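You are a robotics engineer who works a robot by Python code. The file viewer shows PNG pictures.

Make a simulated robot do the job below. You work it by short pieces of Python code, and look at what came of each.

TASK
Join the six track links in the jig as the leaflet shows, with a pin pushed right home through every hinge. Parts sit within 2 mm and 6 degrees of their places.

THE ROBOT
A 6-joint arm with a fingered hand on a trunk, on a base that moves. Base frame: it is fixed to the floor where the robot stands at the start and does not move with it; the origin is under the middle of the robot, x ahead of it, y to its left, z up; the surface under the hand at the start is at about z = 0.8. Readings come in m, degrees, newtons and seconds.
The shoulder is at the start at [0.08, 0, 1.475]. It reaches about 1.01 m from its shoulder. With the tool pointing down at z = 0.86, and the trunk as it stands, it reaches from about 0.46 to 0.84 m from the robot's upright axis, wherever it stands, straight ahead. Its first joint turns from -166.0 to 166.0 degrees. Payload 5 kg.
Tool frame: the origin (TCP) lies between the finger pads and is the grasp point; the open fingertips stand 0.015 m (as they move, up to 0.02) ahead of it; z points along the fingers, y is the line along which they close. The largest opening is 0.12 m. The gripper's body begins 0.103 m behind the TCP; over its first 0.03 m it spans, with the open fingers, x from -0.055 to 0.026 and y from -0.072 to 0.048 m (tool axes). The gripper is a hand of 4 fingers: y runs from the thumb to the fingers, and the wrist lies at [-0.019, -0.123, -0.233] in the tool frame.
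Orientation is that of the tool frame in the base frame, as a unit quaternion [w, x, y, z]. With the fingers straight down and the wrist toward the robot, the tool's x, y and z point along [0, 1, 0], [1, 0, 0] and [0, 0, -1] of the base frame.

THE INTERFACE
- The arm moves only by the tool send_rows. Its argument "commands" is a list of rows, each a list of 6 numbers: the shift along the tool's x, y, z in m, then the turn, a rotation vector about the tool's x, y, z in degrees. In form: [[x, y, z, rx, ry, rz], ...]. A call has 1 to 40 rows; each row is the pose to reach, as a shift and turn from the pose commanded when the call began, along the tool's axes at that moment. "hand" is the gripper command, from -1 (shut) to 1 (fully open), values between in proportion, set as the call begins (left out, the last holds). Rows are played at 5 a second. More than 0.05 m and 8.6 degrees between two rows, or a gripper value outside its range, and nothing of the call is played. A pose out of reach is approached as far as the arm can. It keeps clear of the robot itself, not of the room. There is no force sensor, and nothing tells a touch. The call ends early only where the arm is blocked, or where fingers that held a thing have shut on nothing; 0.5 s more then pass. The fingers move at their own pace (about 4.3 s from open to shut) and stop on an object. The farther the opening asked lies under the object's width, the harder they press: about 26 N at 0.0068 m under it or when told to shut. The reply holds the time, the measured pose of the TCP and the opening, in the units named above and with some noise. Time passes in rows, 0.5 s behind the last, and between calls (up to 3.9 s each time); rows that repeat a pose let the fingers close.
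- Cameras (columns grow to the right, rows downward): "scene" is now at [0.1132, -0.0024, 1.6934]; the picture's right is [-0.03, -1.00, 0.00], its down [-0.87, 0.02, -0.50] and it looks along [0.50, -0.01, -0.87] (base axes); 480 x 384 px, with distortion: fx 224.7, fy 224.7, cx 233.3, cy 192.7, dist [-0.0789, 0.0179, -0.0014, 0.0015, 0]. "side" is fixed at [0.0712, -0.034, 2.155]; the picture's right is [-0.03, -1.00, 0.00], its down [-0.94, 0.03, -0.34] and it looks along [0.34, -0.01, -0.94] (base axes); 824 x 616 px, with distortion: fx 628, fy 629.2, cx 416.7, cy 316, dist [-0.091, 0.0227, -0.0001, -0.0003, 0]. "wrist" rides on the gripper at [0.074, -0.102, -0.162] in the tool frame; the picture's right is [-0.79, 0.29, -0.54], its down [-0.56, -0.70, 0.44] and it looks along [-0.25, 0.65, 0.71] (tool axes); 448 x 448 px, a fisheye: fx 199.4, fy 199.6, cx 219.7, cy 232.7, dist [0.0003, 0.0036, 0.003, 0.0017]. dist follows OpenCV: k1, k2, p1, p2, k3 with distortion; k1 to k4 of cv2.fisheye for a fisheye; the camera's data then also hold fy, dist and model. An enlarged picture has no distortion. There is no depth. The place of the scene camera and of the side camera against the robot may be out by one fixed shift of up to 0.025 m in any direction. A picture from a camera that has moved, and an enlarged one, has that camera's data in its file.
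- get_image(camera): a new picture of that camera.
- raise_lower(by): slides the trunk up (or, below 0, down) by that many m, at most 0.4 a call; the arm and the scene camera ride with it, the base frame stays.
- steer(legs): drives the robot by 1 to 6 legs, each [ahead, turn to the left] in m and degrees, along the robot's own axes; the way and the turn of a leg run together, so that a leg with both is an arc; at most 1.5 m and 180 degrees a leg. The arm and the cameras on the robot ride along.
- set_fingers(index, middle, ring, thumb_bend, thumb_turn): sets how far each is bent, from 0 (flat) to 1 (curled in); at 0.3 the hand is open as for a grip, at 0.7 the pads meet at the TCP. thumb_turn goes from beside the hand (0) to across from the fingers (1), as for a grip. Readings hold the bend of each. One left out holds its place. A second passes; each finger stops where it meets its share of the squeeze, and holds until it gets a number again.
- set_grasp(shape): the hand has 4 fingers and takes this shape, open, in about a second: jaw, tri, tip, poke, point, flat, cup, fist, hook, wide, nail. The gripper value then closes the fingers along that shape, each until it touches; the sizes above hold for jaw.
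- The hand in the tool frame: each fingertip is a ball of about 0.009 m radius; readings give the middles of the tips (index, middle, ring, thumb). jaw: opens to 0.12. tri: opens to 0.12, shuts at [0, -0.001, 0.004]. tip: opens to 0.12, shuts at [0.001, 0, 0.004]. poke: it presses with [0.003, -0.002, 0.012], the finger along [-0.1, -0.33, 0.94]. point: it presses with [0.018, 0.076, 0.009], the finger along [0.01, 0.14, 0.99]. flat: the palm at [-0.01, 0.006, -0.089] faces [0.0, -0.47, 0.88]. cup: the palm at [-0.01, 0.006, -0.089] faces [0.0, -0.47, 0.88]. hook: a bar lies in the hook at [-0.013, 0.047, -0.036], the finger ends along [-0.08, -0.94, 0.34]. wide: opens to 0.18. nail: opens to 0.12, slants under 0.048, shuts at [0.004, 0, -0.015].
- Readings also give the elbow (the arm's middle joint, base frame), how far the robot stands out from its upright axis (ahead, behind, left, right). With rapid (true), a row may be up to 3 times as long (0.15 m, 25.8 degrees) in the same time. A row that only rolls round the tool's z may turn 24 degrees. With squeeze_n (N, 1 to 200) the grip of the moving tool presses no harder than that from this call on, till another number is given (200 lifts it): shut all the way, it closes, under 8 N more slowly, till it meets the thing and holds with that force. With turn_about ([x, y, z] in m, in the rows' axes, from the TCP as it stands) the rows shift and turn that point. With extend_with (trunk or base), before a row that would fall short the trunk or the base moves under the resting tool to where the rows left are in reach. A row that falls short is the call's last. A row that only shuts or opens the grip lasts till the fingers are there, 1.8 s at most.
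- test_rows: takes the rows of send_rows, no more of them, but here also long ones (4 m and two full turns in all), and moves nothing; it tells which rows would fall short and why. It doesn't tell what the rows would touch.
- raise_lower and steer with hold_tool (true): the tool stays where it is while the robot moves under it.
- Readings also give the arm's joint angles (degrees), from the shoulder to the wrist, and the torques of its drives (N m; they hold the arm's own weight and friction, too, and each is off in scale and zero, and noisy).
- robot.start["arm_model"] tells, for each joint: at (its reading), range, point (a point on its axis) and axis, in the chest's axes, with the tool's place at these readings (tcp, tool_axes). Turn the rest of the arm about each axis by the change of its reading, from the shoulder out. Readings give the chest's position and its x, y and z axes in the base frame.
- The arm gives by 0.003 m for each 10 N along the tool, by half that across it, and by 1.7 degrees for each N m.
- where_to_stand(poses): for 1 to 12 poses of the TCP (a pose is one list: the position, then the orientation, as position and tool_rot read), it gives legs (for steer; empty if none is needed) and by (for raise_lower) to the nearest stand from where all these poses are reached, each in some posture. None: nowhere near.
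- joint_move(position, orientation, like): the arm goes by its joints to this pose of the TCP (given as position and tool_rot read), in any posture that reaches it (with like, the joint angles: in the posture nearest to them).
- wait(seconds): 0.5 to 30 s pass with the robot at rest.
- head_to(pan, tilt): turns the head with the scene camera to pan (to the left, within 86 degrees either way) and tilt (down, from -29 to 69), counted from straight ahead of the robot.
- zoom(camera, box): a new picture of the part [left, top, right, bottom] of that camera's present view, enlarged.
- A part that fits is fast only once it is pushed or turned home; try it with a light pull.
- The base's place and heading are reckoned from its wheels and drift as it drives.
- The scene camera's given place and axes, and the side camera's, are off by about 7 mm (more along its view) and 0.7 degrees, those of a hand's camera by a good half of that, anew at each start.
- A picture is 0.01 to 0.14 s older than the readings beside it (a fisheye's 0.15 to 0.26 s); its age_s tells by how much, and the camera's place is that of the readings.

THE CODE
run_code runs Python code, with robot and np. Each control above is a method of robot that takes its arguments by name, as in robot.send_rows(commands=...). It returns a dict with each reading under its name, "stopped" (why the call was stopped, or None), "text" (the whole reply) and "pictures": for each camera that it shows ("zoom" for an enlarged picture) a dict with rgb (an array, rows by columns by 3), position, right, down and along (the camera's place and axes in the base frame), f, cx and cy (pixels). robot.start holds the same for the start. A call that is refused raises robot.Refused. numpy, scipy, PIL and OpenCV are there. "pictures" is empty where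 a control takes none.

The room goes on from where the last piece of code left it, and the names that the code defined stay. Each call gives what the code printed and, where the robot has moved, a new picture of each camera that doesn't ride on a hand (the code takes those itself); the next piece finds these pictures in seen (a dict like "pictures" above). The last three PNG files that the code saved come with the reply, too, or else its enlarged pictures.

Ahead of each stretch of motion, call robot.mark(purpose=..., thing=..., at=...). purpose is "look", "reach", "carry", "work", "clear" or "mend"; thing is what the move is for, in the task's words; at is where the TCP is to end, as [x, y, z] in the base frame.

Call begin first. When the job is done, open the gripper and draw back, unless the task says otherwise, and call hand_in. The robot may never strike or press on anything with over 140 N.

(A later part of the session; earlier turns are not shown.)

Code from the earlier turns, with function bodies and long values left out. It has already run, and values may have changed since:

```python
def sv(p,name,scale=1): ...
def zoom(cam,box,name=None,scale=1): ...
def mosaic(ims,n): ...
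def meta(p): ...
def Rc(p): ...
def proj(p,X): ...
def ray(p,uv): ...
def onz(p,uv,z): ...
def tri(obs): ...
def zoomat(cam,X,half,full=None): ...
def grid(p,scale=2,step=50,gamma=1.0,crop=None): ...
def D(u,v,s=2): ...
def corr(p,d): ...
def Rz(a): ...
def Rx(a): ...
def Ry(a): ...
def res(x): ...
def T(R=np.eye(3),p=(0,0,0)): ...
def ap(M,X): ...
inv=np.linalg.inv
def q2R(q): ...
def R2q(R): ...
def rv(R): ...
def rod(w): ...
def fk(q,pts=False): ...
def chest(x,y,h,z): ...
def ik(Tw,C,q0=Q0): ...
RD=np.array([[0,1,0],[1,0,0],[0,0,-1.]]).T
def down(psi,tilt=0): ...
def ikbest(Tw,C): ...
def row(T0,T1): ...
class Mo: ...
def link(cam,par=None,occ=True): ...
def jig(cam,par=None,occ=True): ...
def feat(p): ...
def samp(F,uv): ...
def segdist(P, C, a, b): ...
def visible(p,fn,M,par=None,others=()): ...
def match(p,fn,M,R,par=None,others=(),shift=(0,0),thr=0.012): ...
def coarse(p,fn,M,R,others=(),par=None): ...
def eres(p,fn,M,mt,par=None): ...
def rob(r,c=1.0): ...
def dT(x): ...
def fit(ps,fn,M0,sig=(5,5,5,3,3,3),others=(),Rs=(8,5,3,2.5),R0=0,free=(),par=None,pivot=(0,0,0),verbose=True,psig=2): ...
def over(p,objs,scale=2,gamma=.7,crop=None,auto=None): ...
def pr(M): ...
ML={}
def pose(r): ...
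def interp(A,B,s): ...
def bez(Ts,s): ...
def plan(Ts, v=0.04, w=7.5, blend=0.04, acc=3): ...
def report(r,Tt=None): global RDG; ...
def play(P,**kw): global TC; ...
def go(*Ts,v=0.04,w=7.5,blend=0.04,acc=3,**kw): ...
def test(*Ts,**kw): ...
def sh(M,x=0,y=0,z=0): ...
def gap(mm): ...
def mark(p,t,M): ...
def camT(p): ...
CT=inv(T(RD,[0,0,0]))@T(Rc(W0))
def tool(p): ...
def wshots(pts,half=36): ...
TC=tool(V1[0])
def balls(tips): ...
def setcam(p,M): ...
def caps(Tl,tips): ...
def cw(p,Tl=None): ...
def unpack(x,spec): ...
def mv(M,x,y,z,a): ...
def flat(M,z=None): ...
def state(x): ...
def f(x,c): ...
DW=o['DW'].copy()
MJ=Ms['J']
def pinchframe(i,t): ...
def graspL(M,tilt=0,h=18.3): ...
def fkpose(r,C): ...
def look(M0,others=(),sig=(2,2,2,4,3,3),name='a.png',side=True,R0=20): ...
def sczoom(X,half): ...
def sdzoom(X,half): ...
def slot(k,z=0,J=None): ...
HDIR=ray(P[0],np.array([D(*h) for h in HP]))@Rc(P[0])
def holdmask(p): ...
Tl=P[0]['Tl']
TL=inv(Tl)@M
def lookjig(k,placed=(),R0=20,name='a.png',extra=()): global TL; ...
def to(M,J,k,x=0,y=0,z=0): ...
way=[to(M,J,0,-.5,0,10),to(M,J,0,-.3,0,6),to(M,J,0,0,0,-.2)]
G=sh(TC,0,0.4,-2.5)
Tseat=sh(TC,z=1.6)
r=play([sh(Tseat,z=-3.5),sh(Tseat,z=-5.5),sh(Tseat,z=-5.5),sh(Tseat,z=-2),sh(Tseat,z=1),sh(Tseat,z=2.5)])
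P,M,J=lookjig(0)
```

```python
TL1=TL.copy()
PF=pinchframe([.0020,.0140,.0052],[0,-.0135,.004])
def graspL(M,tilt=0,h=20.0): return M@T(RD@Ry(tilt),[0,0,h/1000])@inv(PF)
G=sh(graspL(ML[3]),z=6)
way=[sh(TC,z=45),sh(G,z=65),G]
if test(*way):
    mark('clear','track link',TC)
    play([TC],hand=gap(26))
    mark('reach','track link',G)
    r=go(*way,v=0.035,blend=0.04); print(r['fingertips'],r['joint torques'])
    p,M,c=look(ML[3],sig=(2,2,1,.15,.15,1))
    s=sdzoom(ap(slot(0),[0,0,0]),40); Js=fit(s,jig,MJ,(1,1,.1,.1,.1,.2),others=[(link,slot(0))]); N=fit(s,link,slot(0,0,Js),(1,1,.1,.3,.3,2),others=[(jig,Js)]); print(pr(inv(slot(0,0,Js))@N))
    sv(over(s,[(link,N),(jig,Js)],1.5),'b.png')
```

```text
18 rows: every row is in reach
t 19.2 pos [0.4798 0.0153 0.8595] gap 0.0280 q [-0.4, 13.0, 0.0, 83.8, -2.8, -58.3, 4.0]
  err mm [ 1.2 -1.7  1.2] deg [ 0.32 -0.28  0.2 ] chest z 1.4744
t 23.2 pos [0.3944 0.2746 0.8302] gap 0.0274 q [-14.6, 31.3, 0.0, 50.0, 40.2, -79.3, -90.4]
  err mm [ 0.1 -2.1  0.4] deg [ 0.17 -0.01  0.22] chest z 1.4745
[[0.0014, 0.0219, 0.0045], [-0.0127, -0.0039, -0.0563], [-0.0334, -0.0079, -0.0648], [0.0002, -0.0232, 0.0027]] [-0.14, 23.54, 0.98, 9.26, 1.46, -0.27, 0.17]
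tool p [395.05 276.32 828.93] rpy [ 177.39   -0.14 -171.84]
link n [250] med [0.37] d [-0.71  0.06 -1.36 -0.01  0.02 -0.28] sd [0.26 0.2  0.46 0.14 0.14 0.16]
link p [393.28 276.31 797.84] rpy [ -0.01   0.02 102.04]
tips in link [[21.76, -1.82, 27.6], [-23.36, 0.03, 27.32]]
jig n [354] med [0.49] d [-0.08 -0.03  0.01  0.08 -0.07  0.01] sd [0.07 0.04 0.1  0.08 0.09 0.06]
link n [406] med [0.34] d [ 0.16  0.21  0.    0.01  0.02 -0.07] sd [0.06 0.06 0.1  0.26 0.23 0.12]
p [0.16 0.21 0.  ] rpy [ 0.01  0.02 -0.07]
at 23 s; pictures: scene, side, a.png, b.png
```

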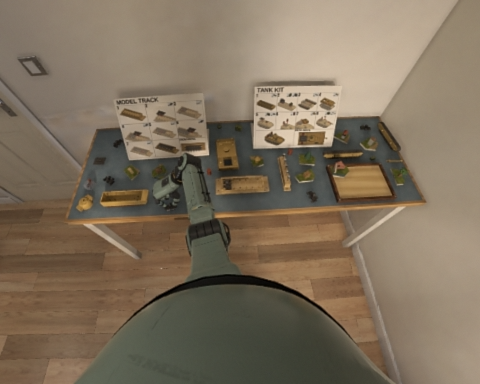

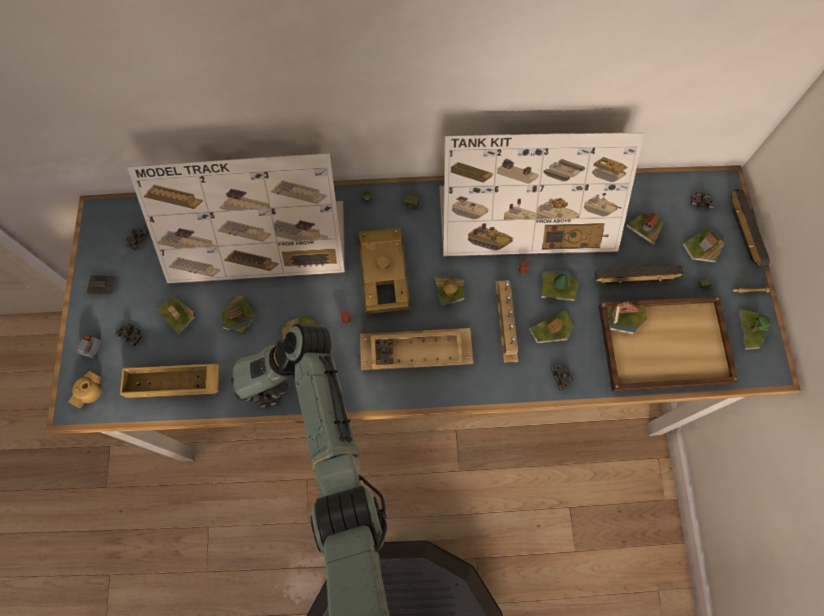

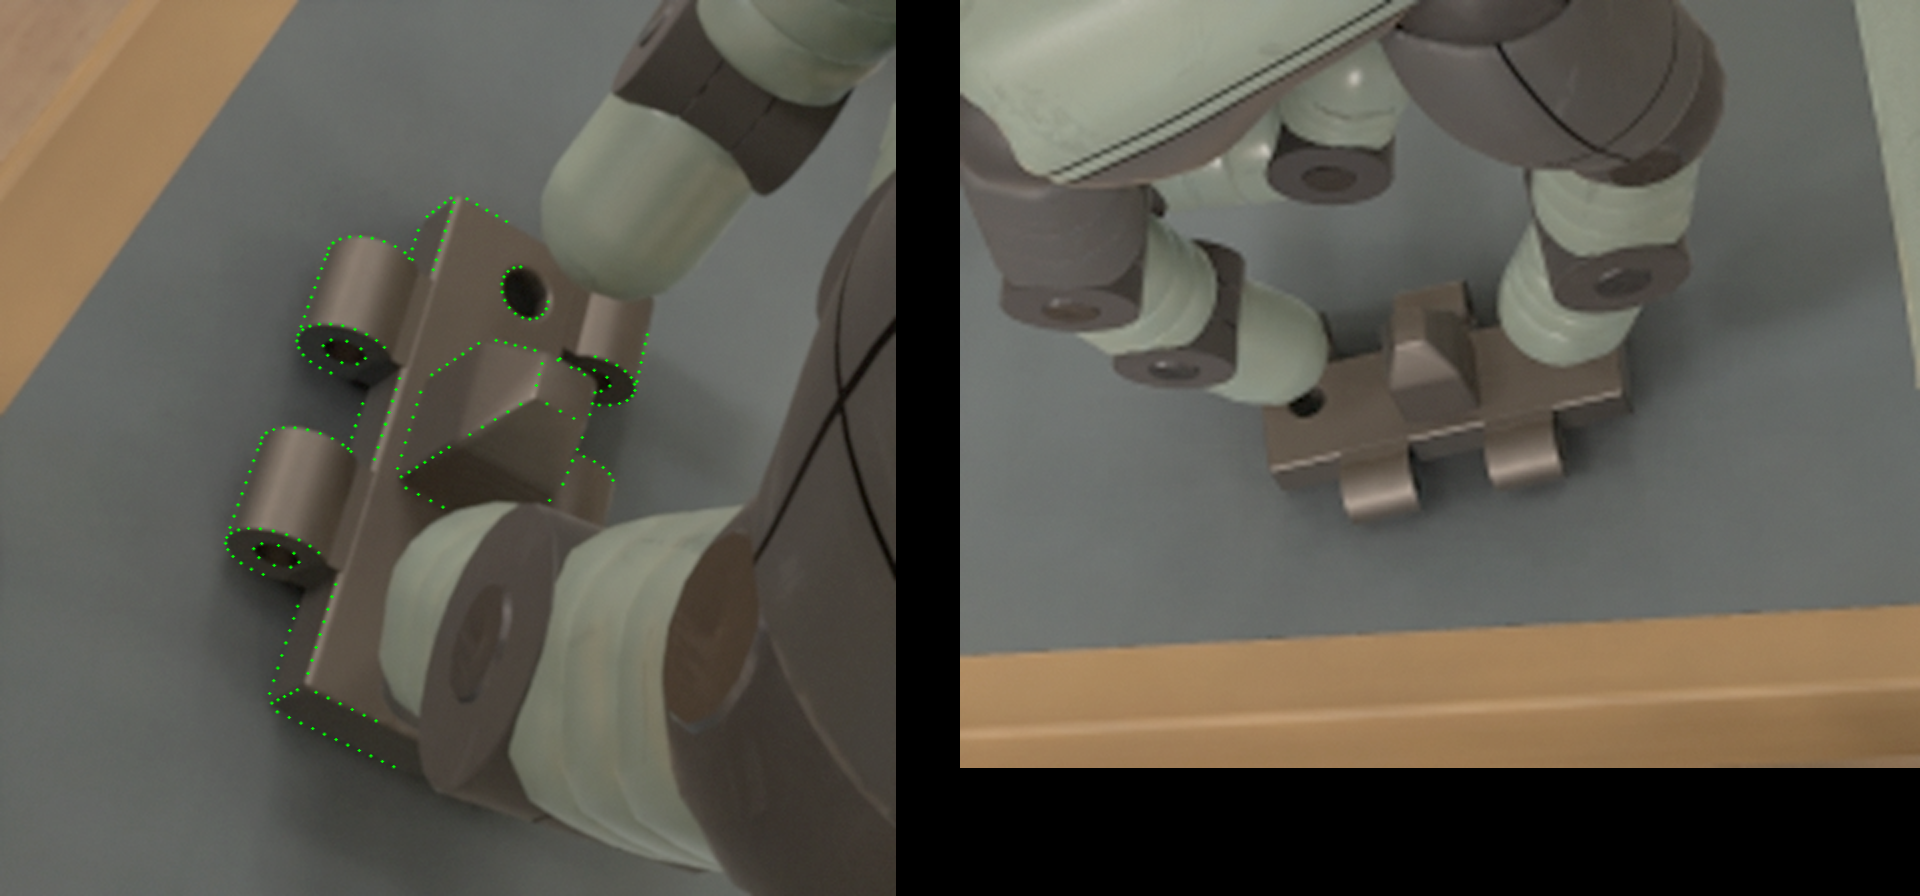

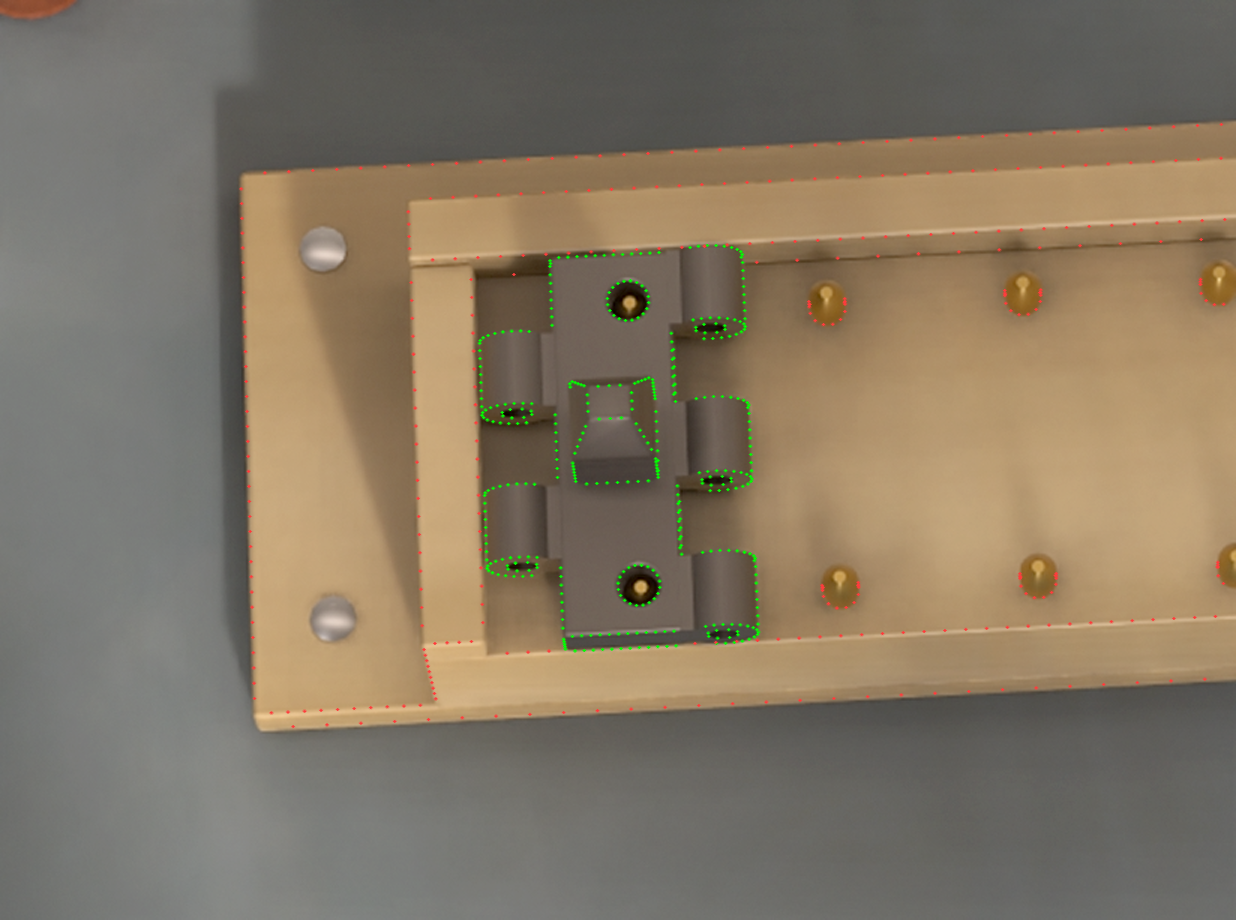

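```python
def pinch(p,M,tilt=0,h=20.5,flip=0):
    G=graspL(M@T(Rz(flip)),tilt,h)@inv(p['Tl'])@TC
    mark('reach','track link',G)
    go(G,v=0.004,acc=1)
    r=play([G,G],hand=-1,squeeze_n=12); print(r['fingertips'],r['bend'],r['joint torques'])
pinch(p,M)
p,M,c=look(M)
```

```text
t 23.9 pos [0.3935 0.2763 0.8245] gap 0.0274 q [-14.7, 31.2, 0.0, 49.2, 40.2, -78.2, -90.5]
  err mm [-0.  -0.1  0.7] deg [ 0.19  0.11 -0.07] chest z 1.4744
t 25.8 pos [0.3936 0.2761 0.825 ] gap 0.0051 q [-14.7, 31.2, 0.0, 49.4, 40.2, -78.3, -90.5]
  err mm [ 0.1 -0.3  1.2] deg [ 0.2  -0.01 -0.07] chest z 1.4745
[[0.0022, 0.01, 0.005], [-0.0116, -0.0037, -0.0657], [-0.0331, -0.0076, -0.0733], [0.0001, -0.0165, 0.0031]] [0.68, 0.98, 0.99, 0.66, 1.0] [-0.63, 22.31, 0.99, 9.42, 1.39, -0.24, 0.07]
tool p [392.6  276.83 823.62] rpy [ 177.42   -0.11 -172.25]
link n [183] med [0.37] d [-1.43  1.34  0.3   0.32 -0.06  1.12] sd [0.36 0.37 0.76 0.89 0.54 0.28]
link p [392.17 274.62 798.15] rpy [  0.31  -0.04 103.16]
tips in link [[12.45, 0.43, 20.92], [-14.19, 0.84, 21.63]]
at 26 s; pictures: scene, side, a.png
```

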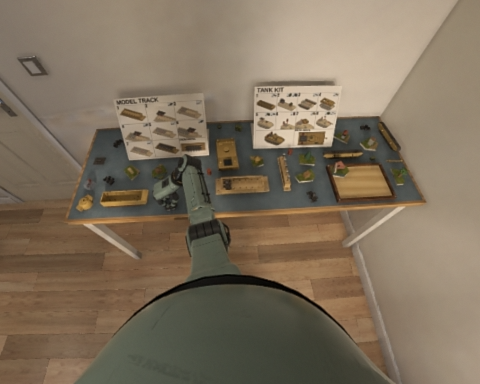

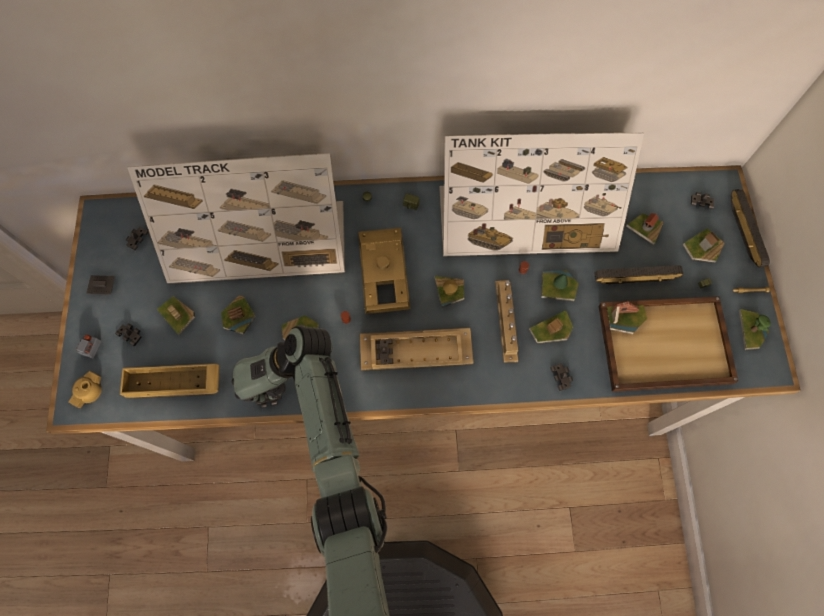

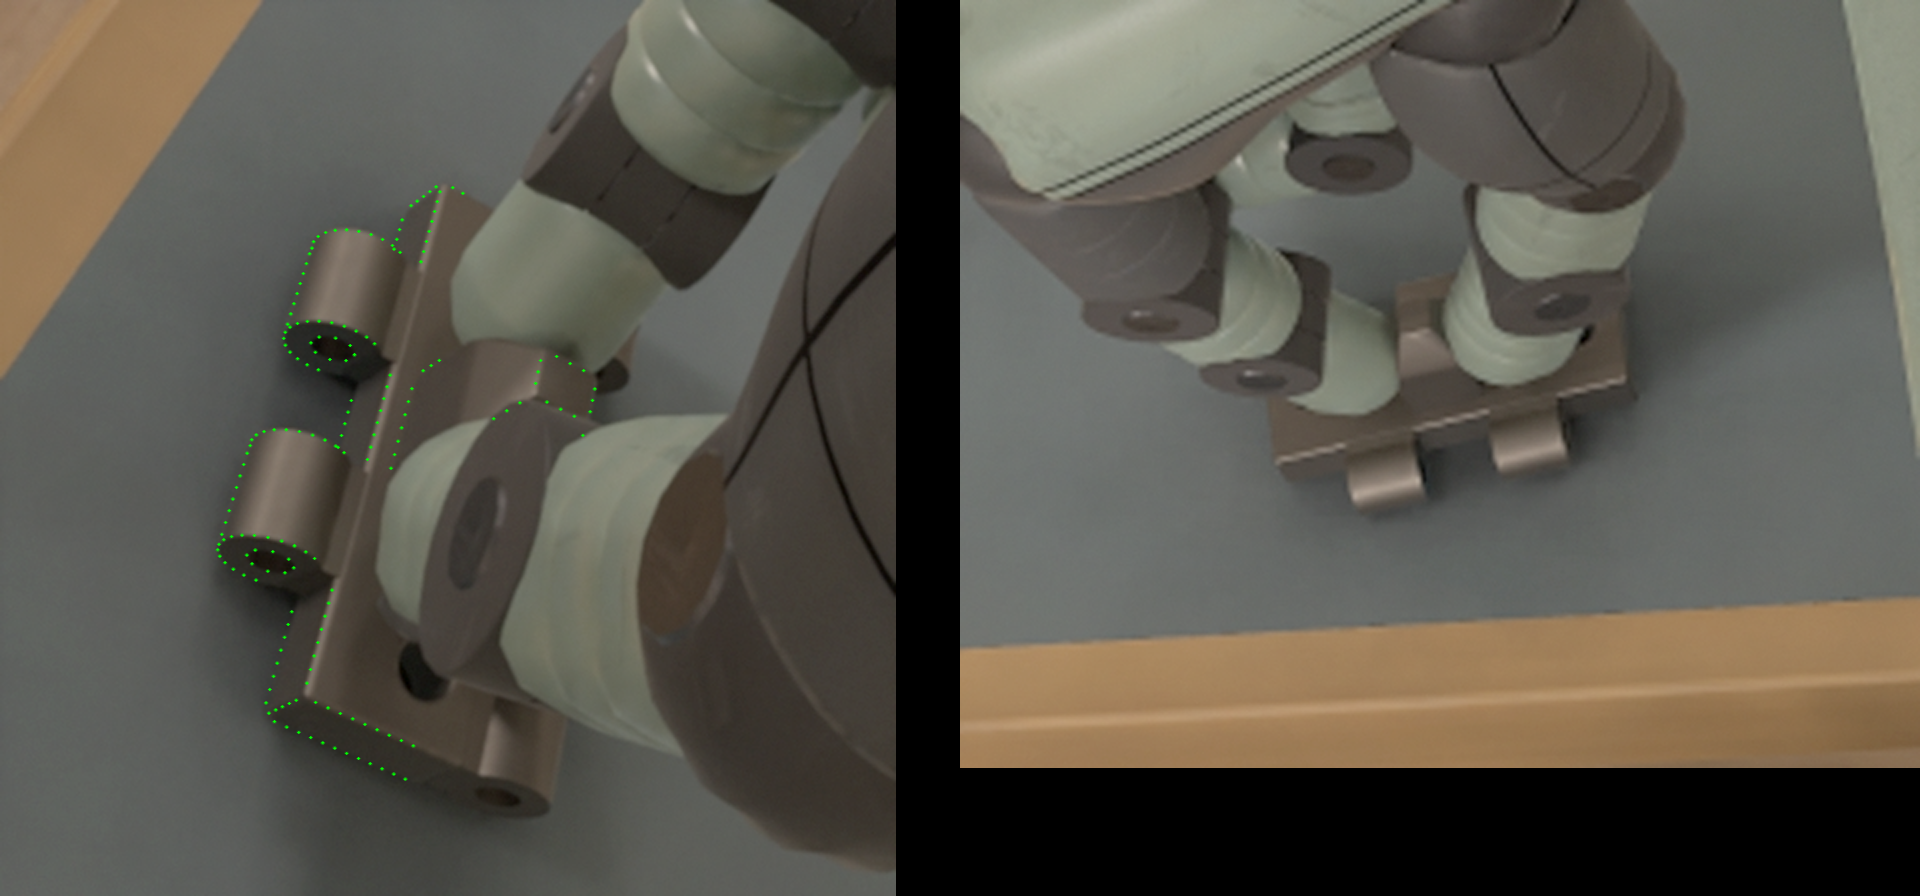

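```python
TL=inv(p['Tl'])@M
G=slot(1,14)@inv(TL)
way=[sh(TC,z=85),sh(G,y=-4,z=40),G]
if test(*way):
    mark('carry','track link',G)
    r=play(plan([TC,*way],v=0.035,blend=0.03)); print(r['fingertips'],r['bend'],r['joint torques'])
    P,M,J=lookjig(1,[0])
```

```text
18 rows: every row is in reach
t 30.0 pos [ 0.4843 -0.0135  0.8746] gap 0.0051 q [2.8, 13.3, 0.0, 85.5, -1.1, -59.4, 1.4]
  err mm [-0.5 -1.9  1.9] deg [-0.02  0.13 -0.01] chest z 1.4744
[[0.0022, 0.01, 0.005], [-0.0127, -0.003, -0.0704], [-0.0326, -0.0044, -0.0782], [0.0007, -0.0148, 0.0037]] [0.67, 1.0, 1.0, 0.66, 1.0] [-1.42, 18.01, 1.27, 11.58, 0.03, 1.4, 0.12]
tool p [486.34 -12.04 872.07] rpy [177.43   0.26  86.11]
link n [240] med [0.31] d [ 0.04  0.43  0.33 -0.46  1.92 -1.3 ] sd [0.19 0.19 0.39 0.48 0.4  0.22]
jig n [109, 199, 111] med [0.29, 0.23, 0.25] d [ 0.78  0.33 -3.29  0.01  0.13 -0.02] sd [0.08 0.05 0.2  0.1  0.12 0.06]
tips in link [[12.35, 0.26, 21.01], [-12.52, 0.55, 20.37]]
jig p [484.5  -52.56 829.93] rpy [0.01 0.13 1.42]
link in slot p [ 0.12 -0.5  17.  ] rpy [-0.54  1.79 -1.22]
link n [320, 359] med [0.45, 0.46] d [ 0.17  0.27 -0.07  0.07 -0.02 -0.18] sd [0.08 0.07 0.14 0.22 0.16 0.13]
neighbour in slot p [ 0.17  0.27 -0.07] rpy [ 0.07 -0.02 -0.18]
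at 30 s; pictures: scene, side, a.png
```

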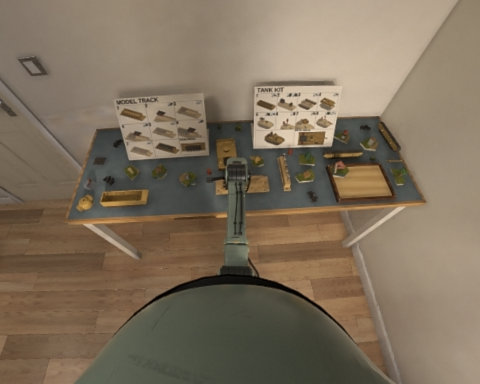

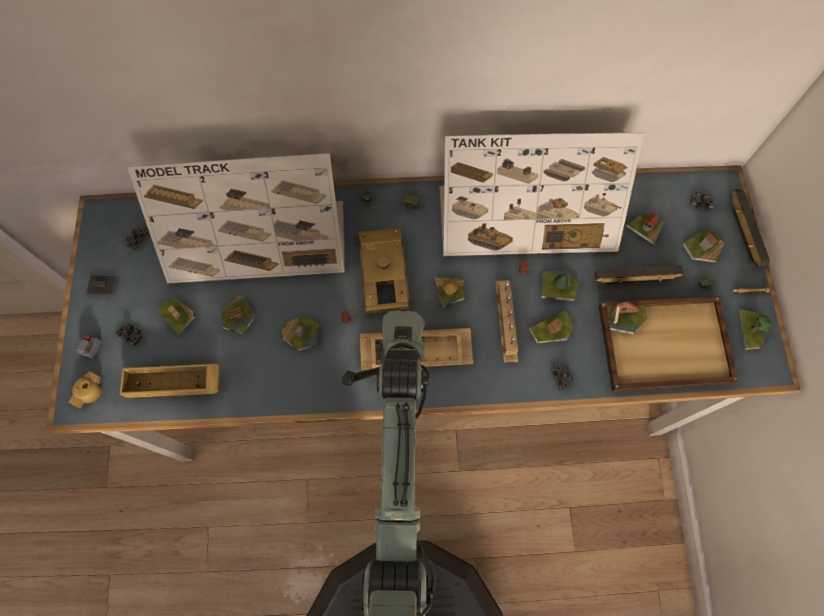

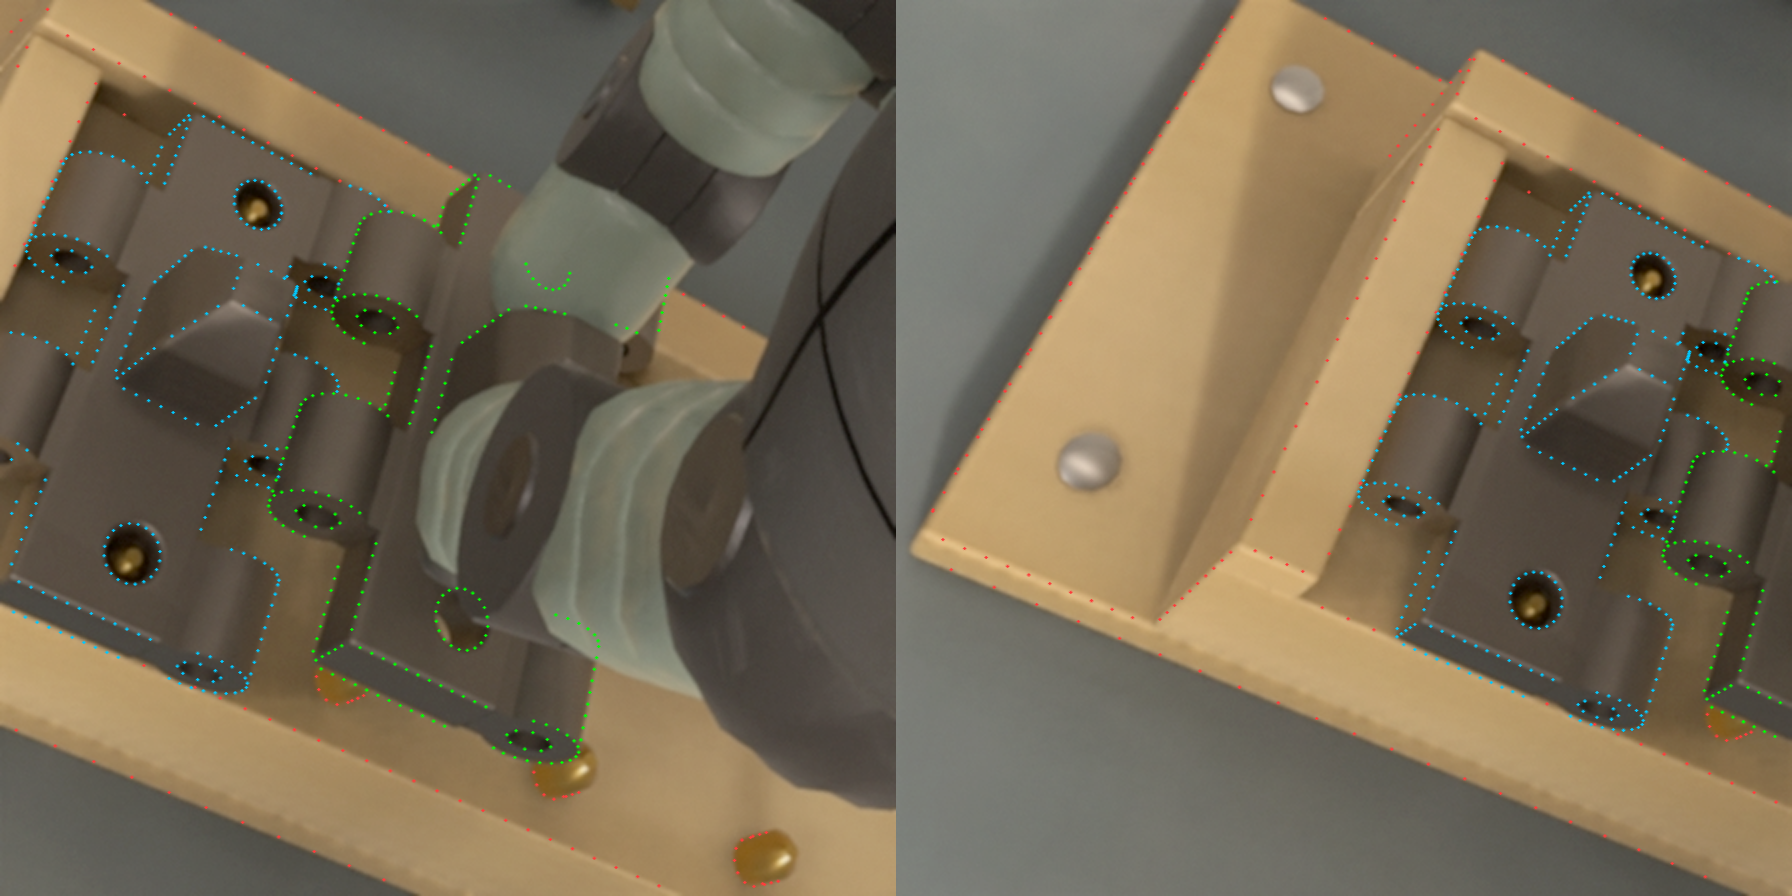

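```python
REFT=np.array([[0.0022,0.0147,0.0048],[-0.0002,-0.0102,0.004]])
def holdmask(p):
    Ct=CT@dT(DW); d=p['tips'][[0,3]]-REFT; isidx=np.array([1,1,1,1,1,1,1,0,0,0,0,0,0,0,0,0,0,0,0,0,0,0,1,1,1,1],bool)
    X=ap(Ct,HDIR*np.where(isidx,.215,.2)[:,None])+np.where(isidx[:,None],d[0],d[1])
    p['caps']=[]; p['masks']=[proj(p,ap(p['Tl'],X)).tolist()]; return p
def soft(P):
    # a gentle landing, so that the wrist picture shows the arm at rest
    return P[:-1]+[interp(P[-2] if len(P)>1 else TC,P[-1],.85),P[-1]]
G=to(M,J,1,0.1,0.1,13.8)
mark('carry','track link',G)
r=play(soft([G]))
P,M,J=lookjig(1,[0])
```

```text
t 30.7 pos [ 0.4829 -0.0116  0.8702] gap 0.0051 q [3.3, 12.2, 0.0, 85.8, 0.3, -56.7, 0.0]
  err mm [-1.  -0.3  0.7] deg [-0.2  -0.04 -0.07] chest z 1.4744
tool p [485.58 -13.37 870.27] rpy [175.66  -0.25  86.86]
link n [235] med [0.3] d [-0.07 -0.06  0.04  0.1   0.14 -0.06] sd [0.2  0.19 0.38 0.42 0.37 0.21]
jig n [112, 181, 99] med [0.33, 0.29, 0.34] d [ 0.18 -2.05 -0.23  0.09  0.18 -0.12] sd [0.1  0.05 0.2  0.1  0.12 0.06]
tips in link [[12.41, 0.34, 21.0], [-12.46, 0.6, 20.3]]
jig p [483.96 -54.95 832.99] rpy [0.09 0.18 1.32]
link in slot p [ 0.52  0.69 12.05] rpy [-0.14  0.08 -0.42]
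link n [337, 340] med [0.46, 0.46] d [ 0.15  0.26 -0.04  0.   -0.   -0.22] sd [0.09 0.07 0.13 0.21 0.16 0.13]
neighbour in slot p [ 0.15  0.26 -0.04] rpy [ 0.   -0.   -0.22]
at 31 s; pictures: scene, side, a.png
```

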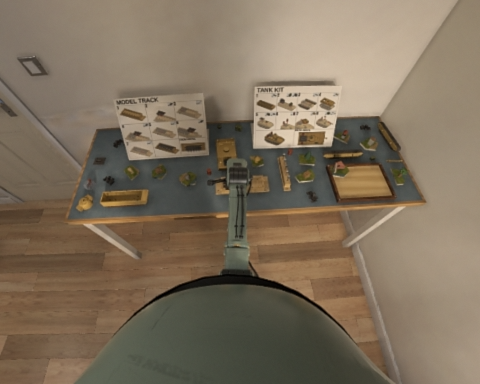

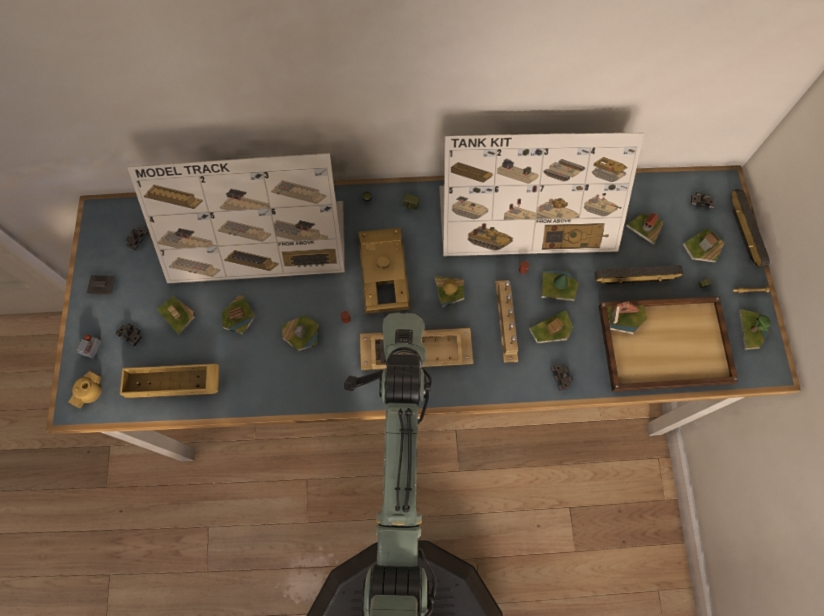

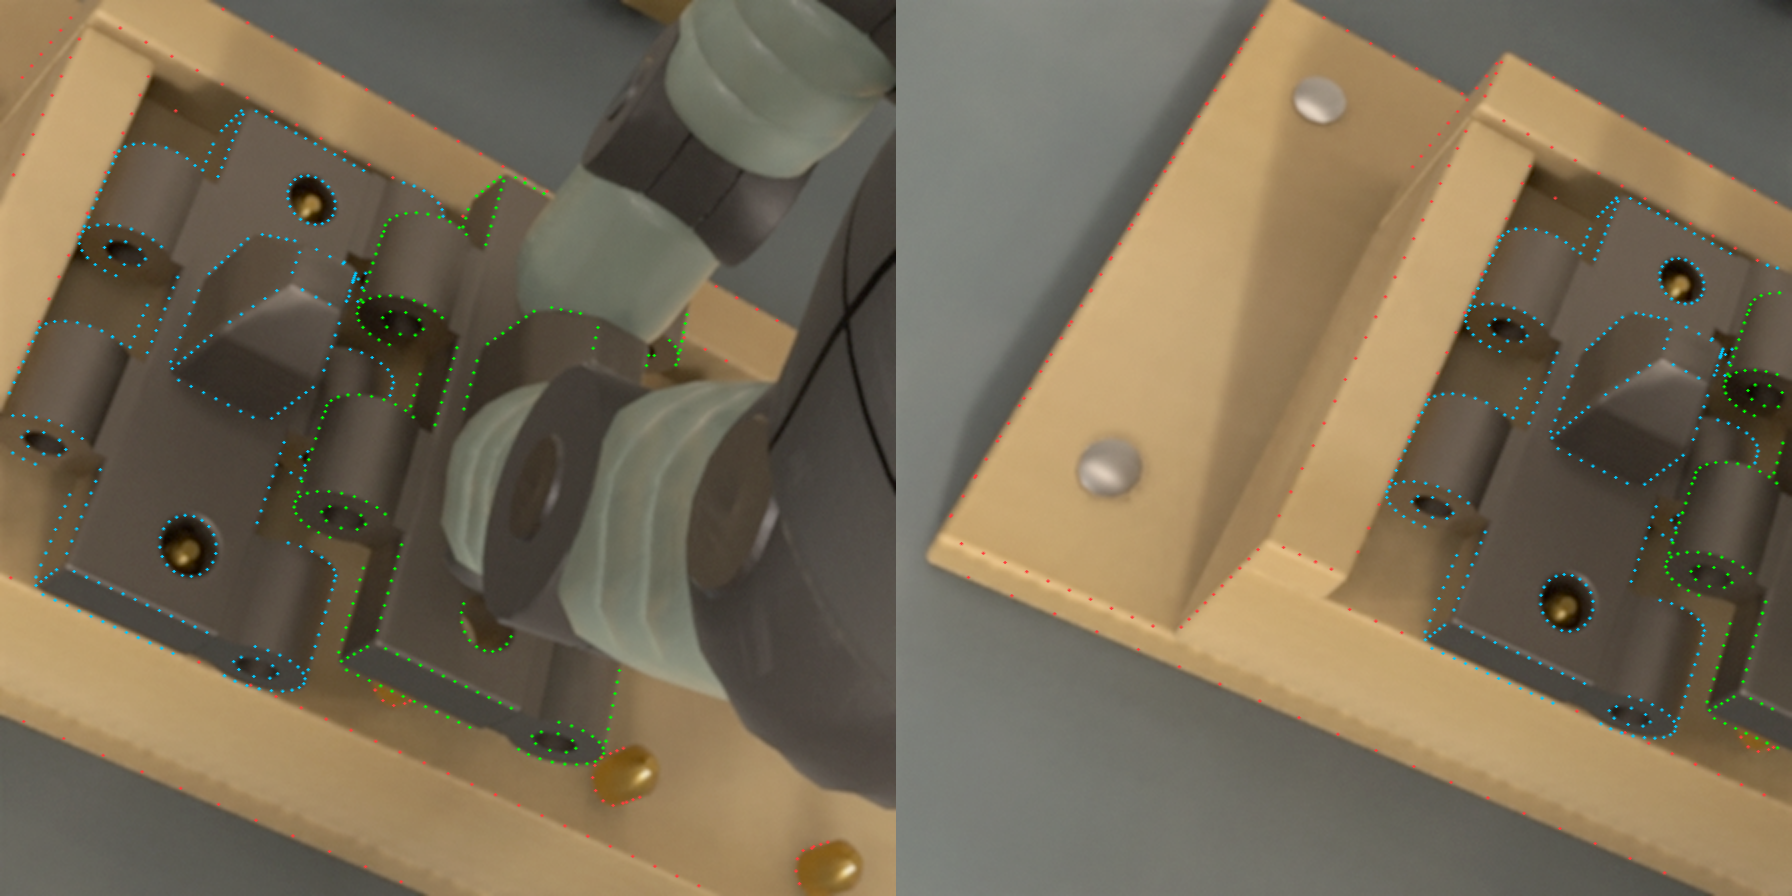

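```python
way=[to(M,J,1,0.05,0.1,11.2),to(M,J,1,0.05,0.1,9.5),to(M,J,1,0.05,0.1,7.5),to(M,J,1,0.05,0.1,6.5)]
mark('carry','track link',way[-1])
r=play(way); print(r['fingertips'],r['joint torques'])
P,M,J=lookjig(1,[0])
```

```text
t 31.8 pos [ 0.4845 -0.013   0.8652] gap 0.0051 q [3.5, 12.2, 0.0, 84.7, 0.9, -55.7, -0.9]
  err mm [ 1.1 -1.1  1.2] deg [-0.35  0.04 -0.17] chest z 1.4744
[[0.0022, 0.01, 0.005], [-0.0127, -0.003, -0.0704], [-0.0326, -0.0044, -0.0782], [0.0007, -0.0148, 0.0037]] [-1.04, 17.7, 1.31, 11.34, 0.21, 1.38, 0.11]
tool p [483.72 -13.67 862.89] rpy [175.77  -0.3   87.46]
link n [213] med [0.27] d [ 0.04  0.04 -0.05  0.15  0.1   0.12] sd [0.21 0.2  0.4  0.47 0.37 0.22]
jig n [106, 182, 103] med [0.18, 0.26, 0.37] d [-0.92 -1.13 -1.64  0.13  0.19 -0.04] sd [0.09 0.05 0.19 0.09 0.11 0.06]
tips in link [[12.36, 0.28, 21.07], [-12.51, 0.58, 20.33]]
jig p [482.84 -54.06 831.58] rpy [0.13 0.19 1.4 ]
link in slot p [-0.21 -0.39  6.  ] rpy [0.02 0.28 0.22]
link n [332, 333] med [0.31, 0.32] d [ 0.17  0.22 -0.01 -0.09 -0.01 -0.25] sd [0.09 0.06 0.13 0.19 0.16 0.12]
neighbour in slot p [ 0.17  0.22 -0.01] rpy [-0.09 -0.01 -0.25]
at 32 s; pictures: scene, side, a.png
```

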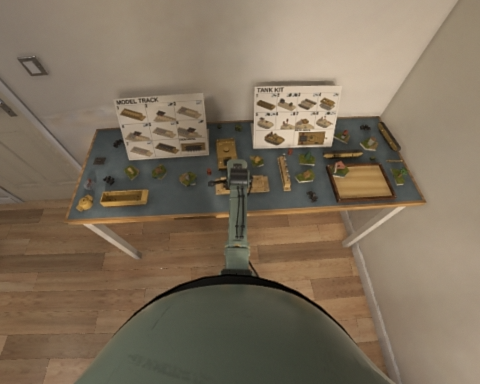

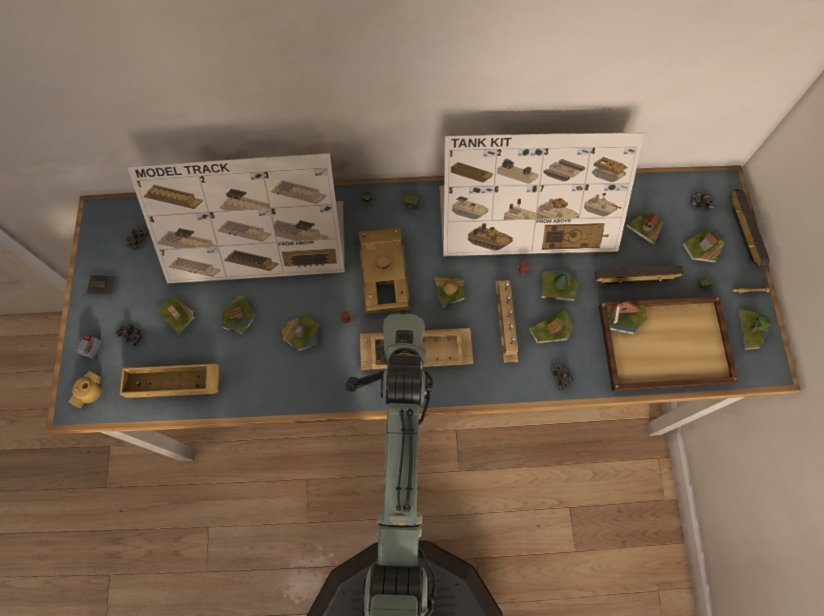

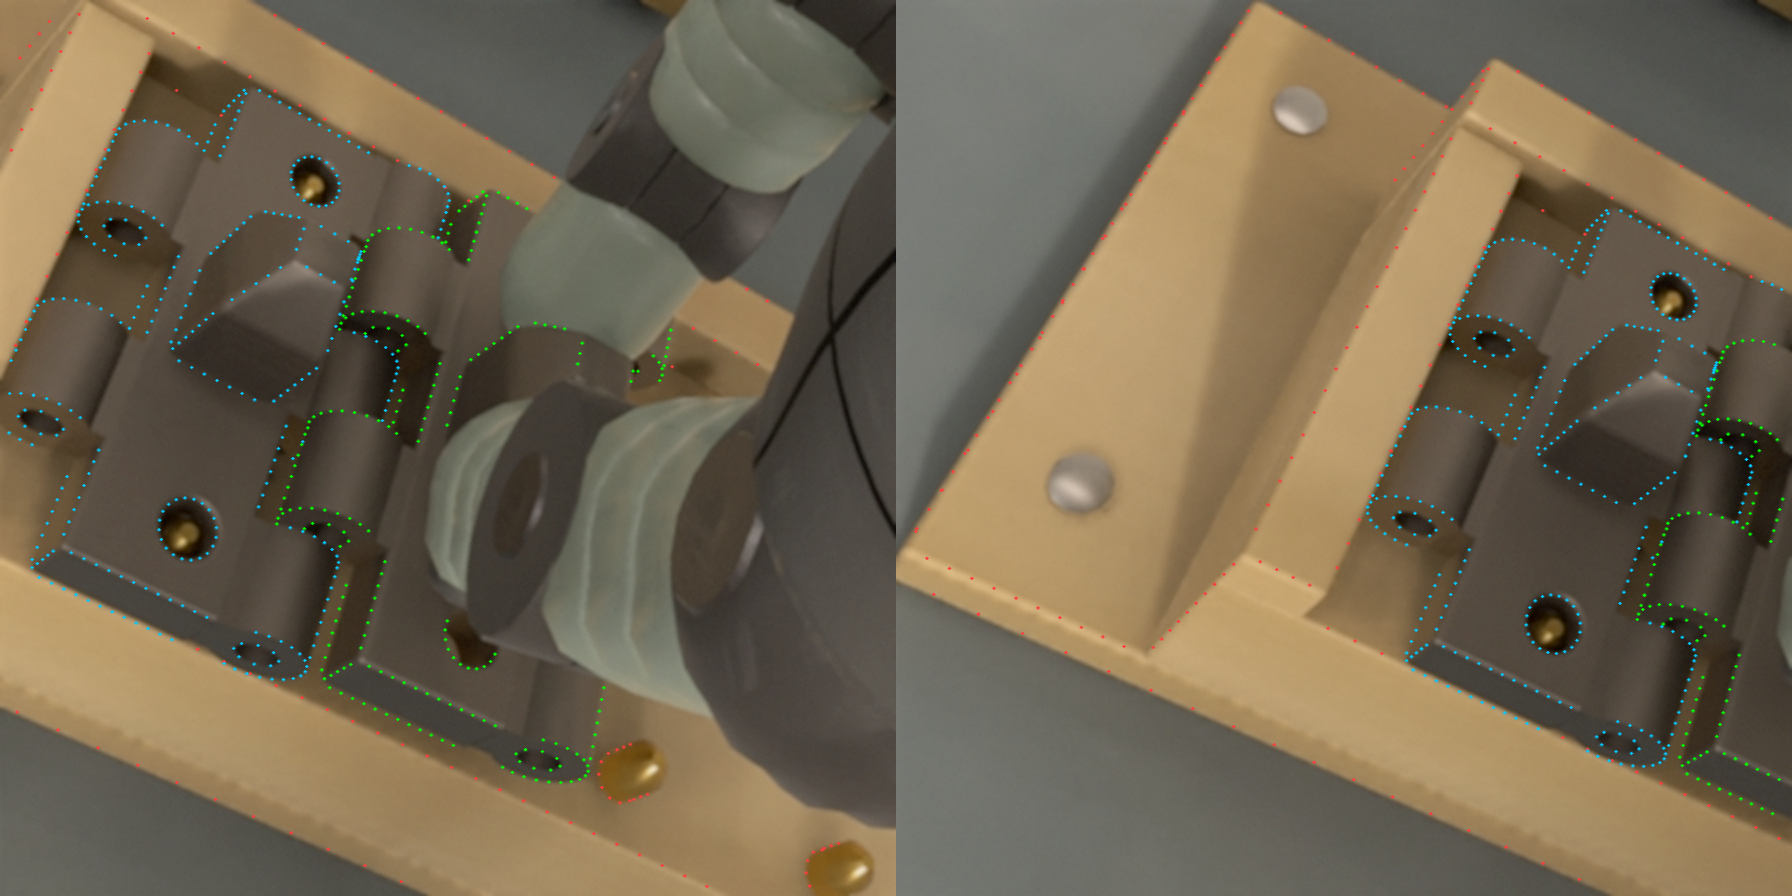

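```python
way=[sh(TC,.1,.2,-2.5),sh(TC,.2,.3,-5),sh(TC,.2,.3,-7),sh(TC,.2,.3,-8)]
mark('carry','track link',way[-1])
r=play(way); print(r['fingertips'],r['joint torques'])
P,M,J=lookjig(1,[0])
sp2=sdzoom([.558,-.261,.85],56); cp2=sczoom([.558,-.261,.85],30)
sv(mosaic([grid(sp2,1.6,50,1,(250,0,600,613)),grid(cp2,2.55,50,1)],2)[:,:],'b.png',0.8)
```

```text
t 32.8 pos [ 0.4845 -0.0129  0.8593] gap 0.0057 q [3.5, 12.3, 0.0, 83.6, 1.0, -54.6, -0.9]
  err mm [ 0.9 -1.3  3.3] deg [-0.35  0.04 -0.17] chest z 1.4745
[[0.0022, 0.01, 0.005], [-0.0127, -0.003, -0.0704], [-0.0326, -0.0044, -0.0782], [0.0007, -0.0148, 0.0037]] [-0.42, 16.32, 0.78, 9.19, 0.19, 1.06, 0.04]
tool p [483.52 -11.77 856.86] rpy [175.66  -0.26  87.46]
link n [143] med [0.25] d [ 0.13 -0.01 -0.06 -0.14 -0.37 -0.27] sd [0.23 0.23 0.44 0.5  0.4  0.26]
jig n [117, 180, 98] med [0.29, 0.29, 0.25] d [-1.23  0.72 -1.4   0.1   0.18 -0.04] sd [0.09 0.05 0.17 0.09 0.11 0.06]
tips in link [[12.24, 0.34, 21.06], [-12.63, 0.53, 20.47]]
jig p [482.48 -52.22 831.82] rpy [0.1  0.18 1.4 ]
link in slot p [ 0.27 -0.43 -0.31] rpy [-0.13 -0.19 -0.05]
link n [360, 351] med [0.38, 0.39] d [ 0.14  0.2   0.   -0.12 -0.01 -0.3 ] sd [0.09 0.06 0.13 0.19 0.15 0.11]
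neighbour in slot p [0.14 0.2  0.  ] rpy [-0.12 -0.01 -0.3 ]
at 33 s; pictures: scene, side, a.png, b.png
```

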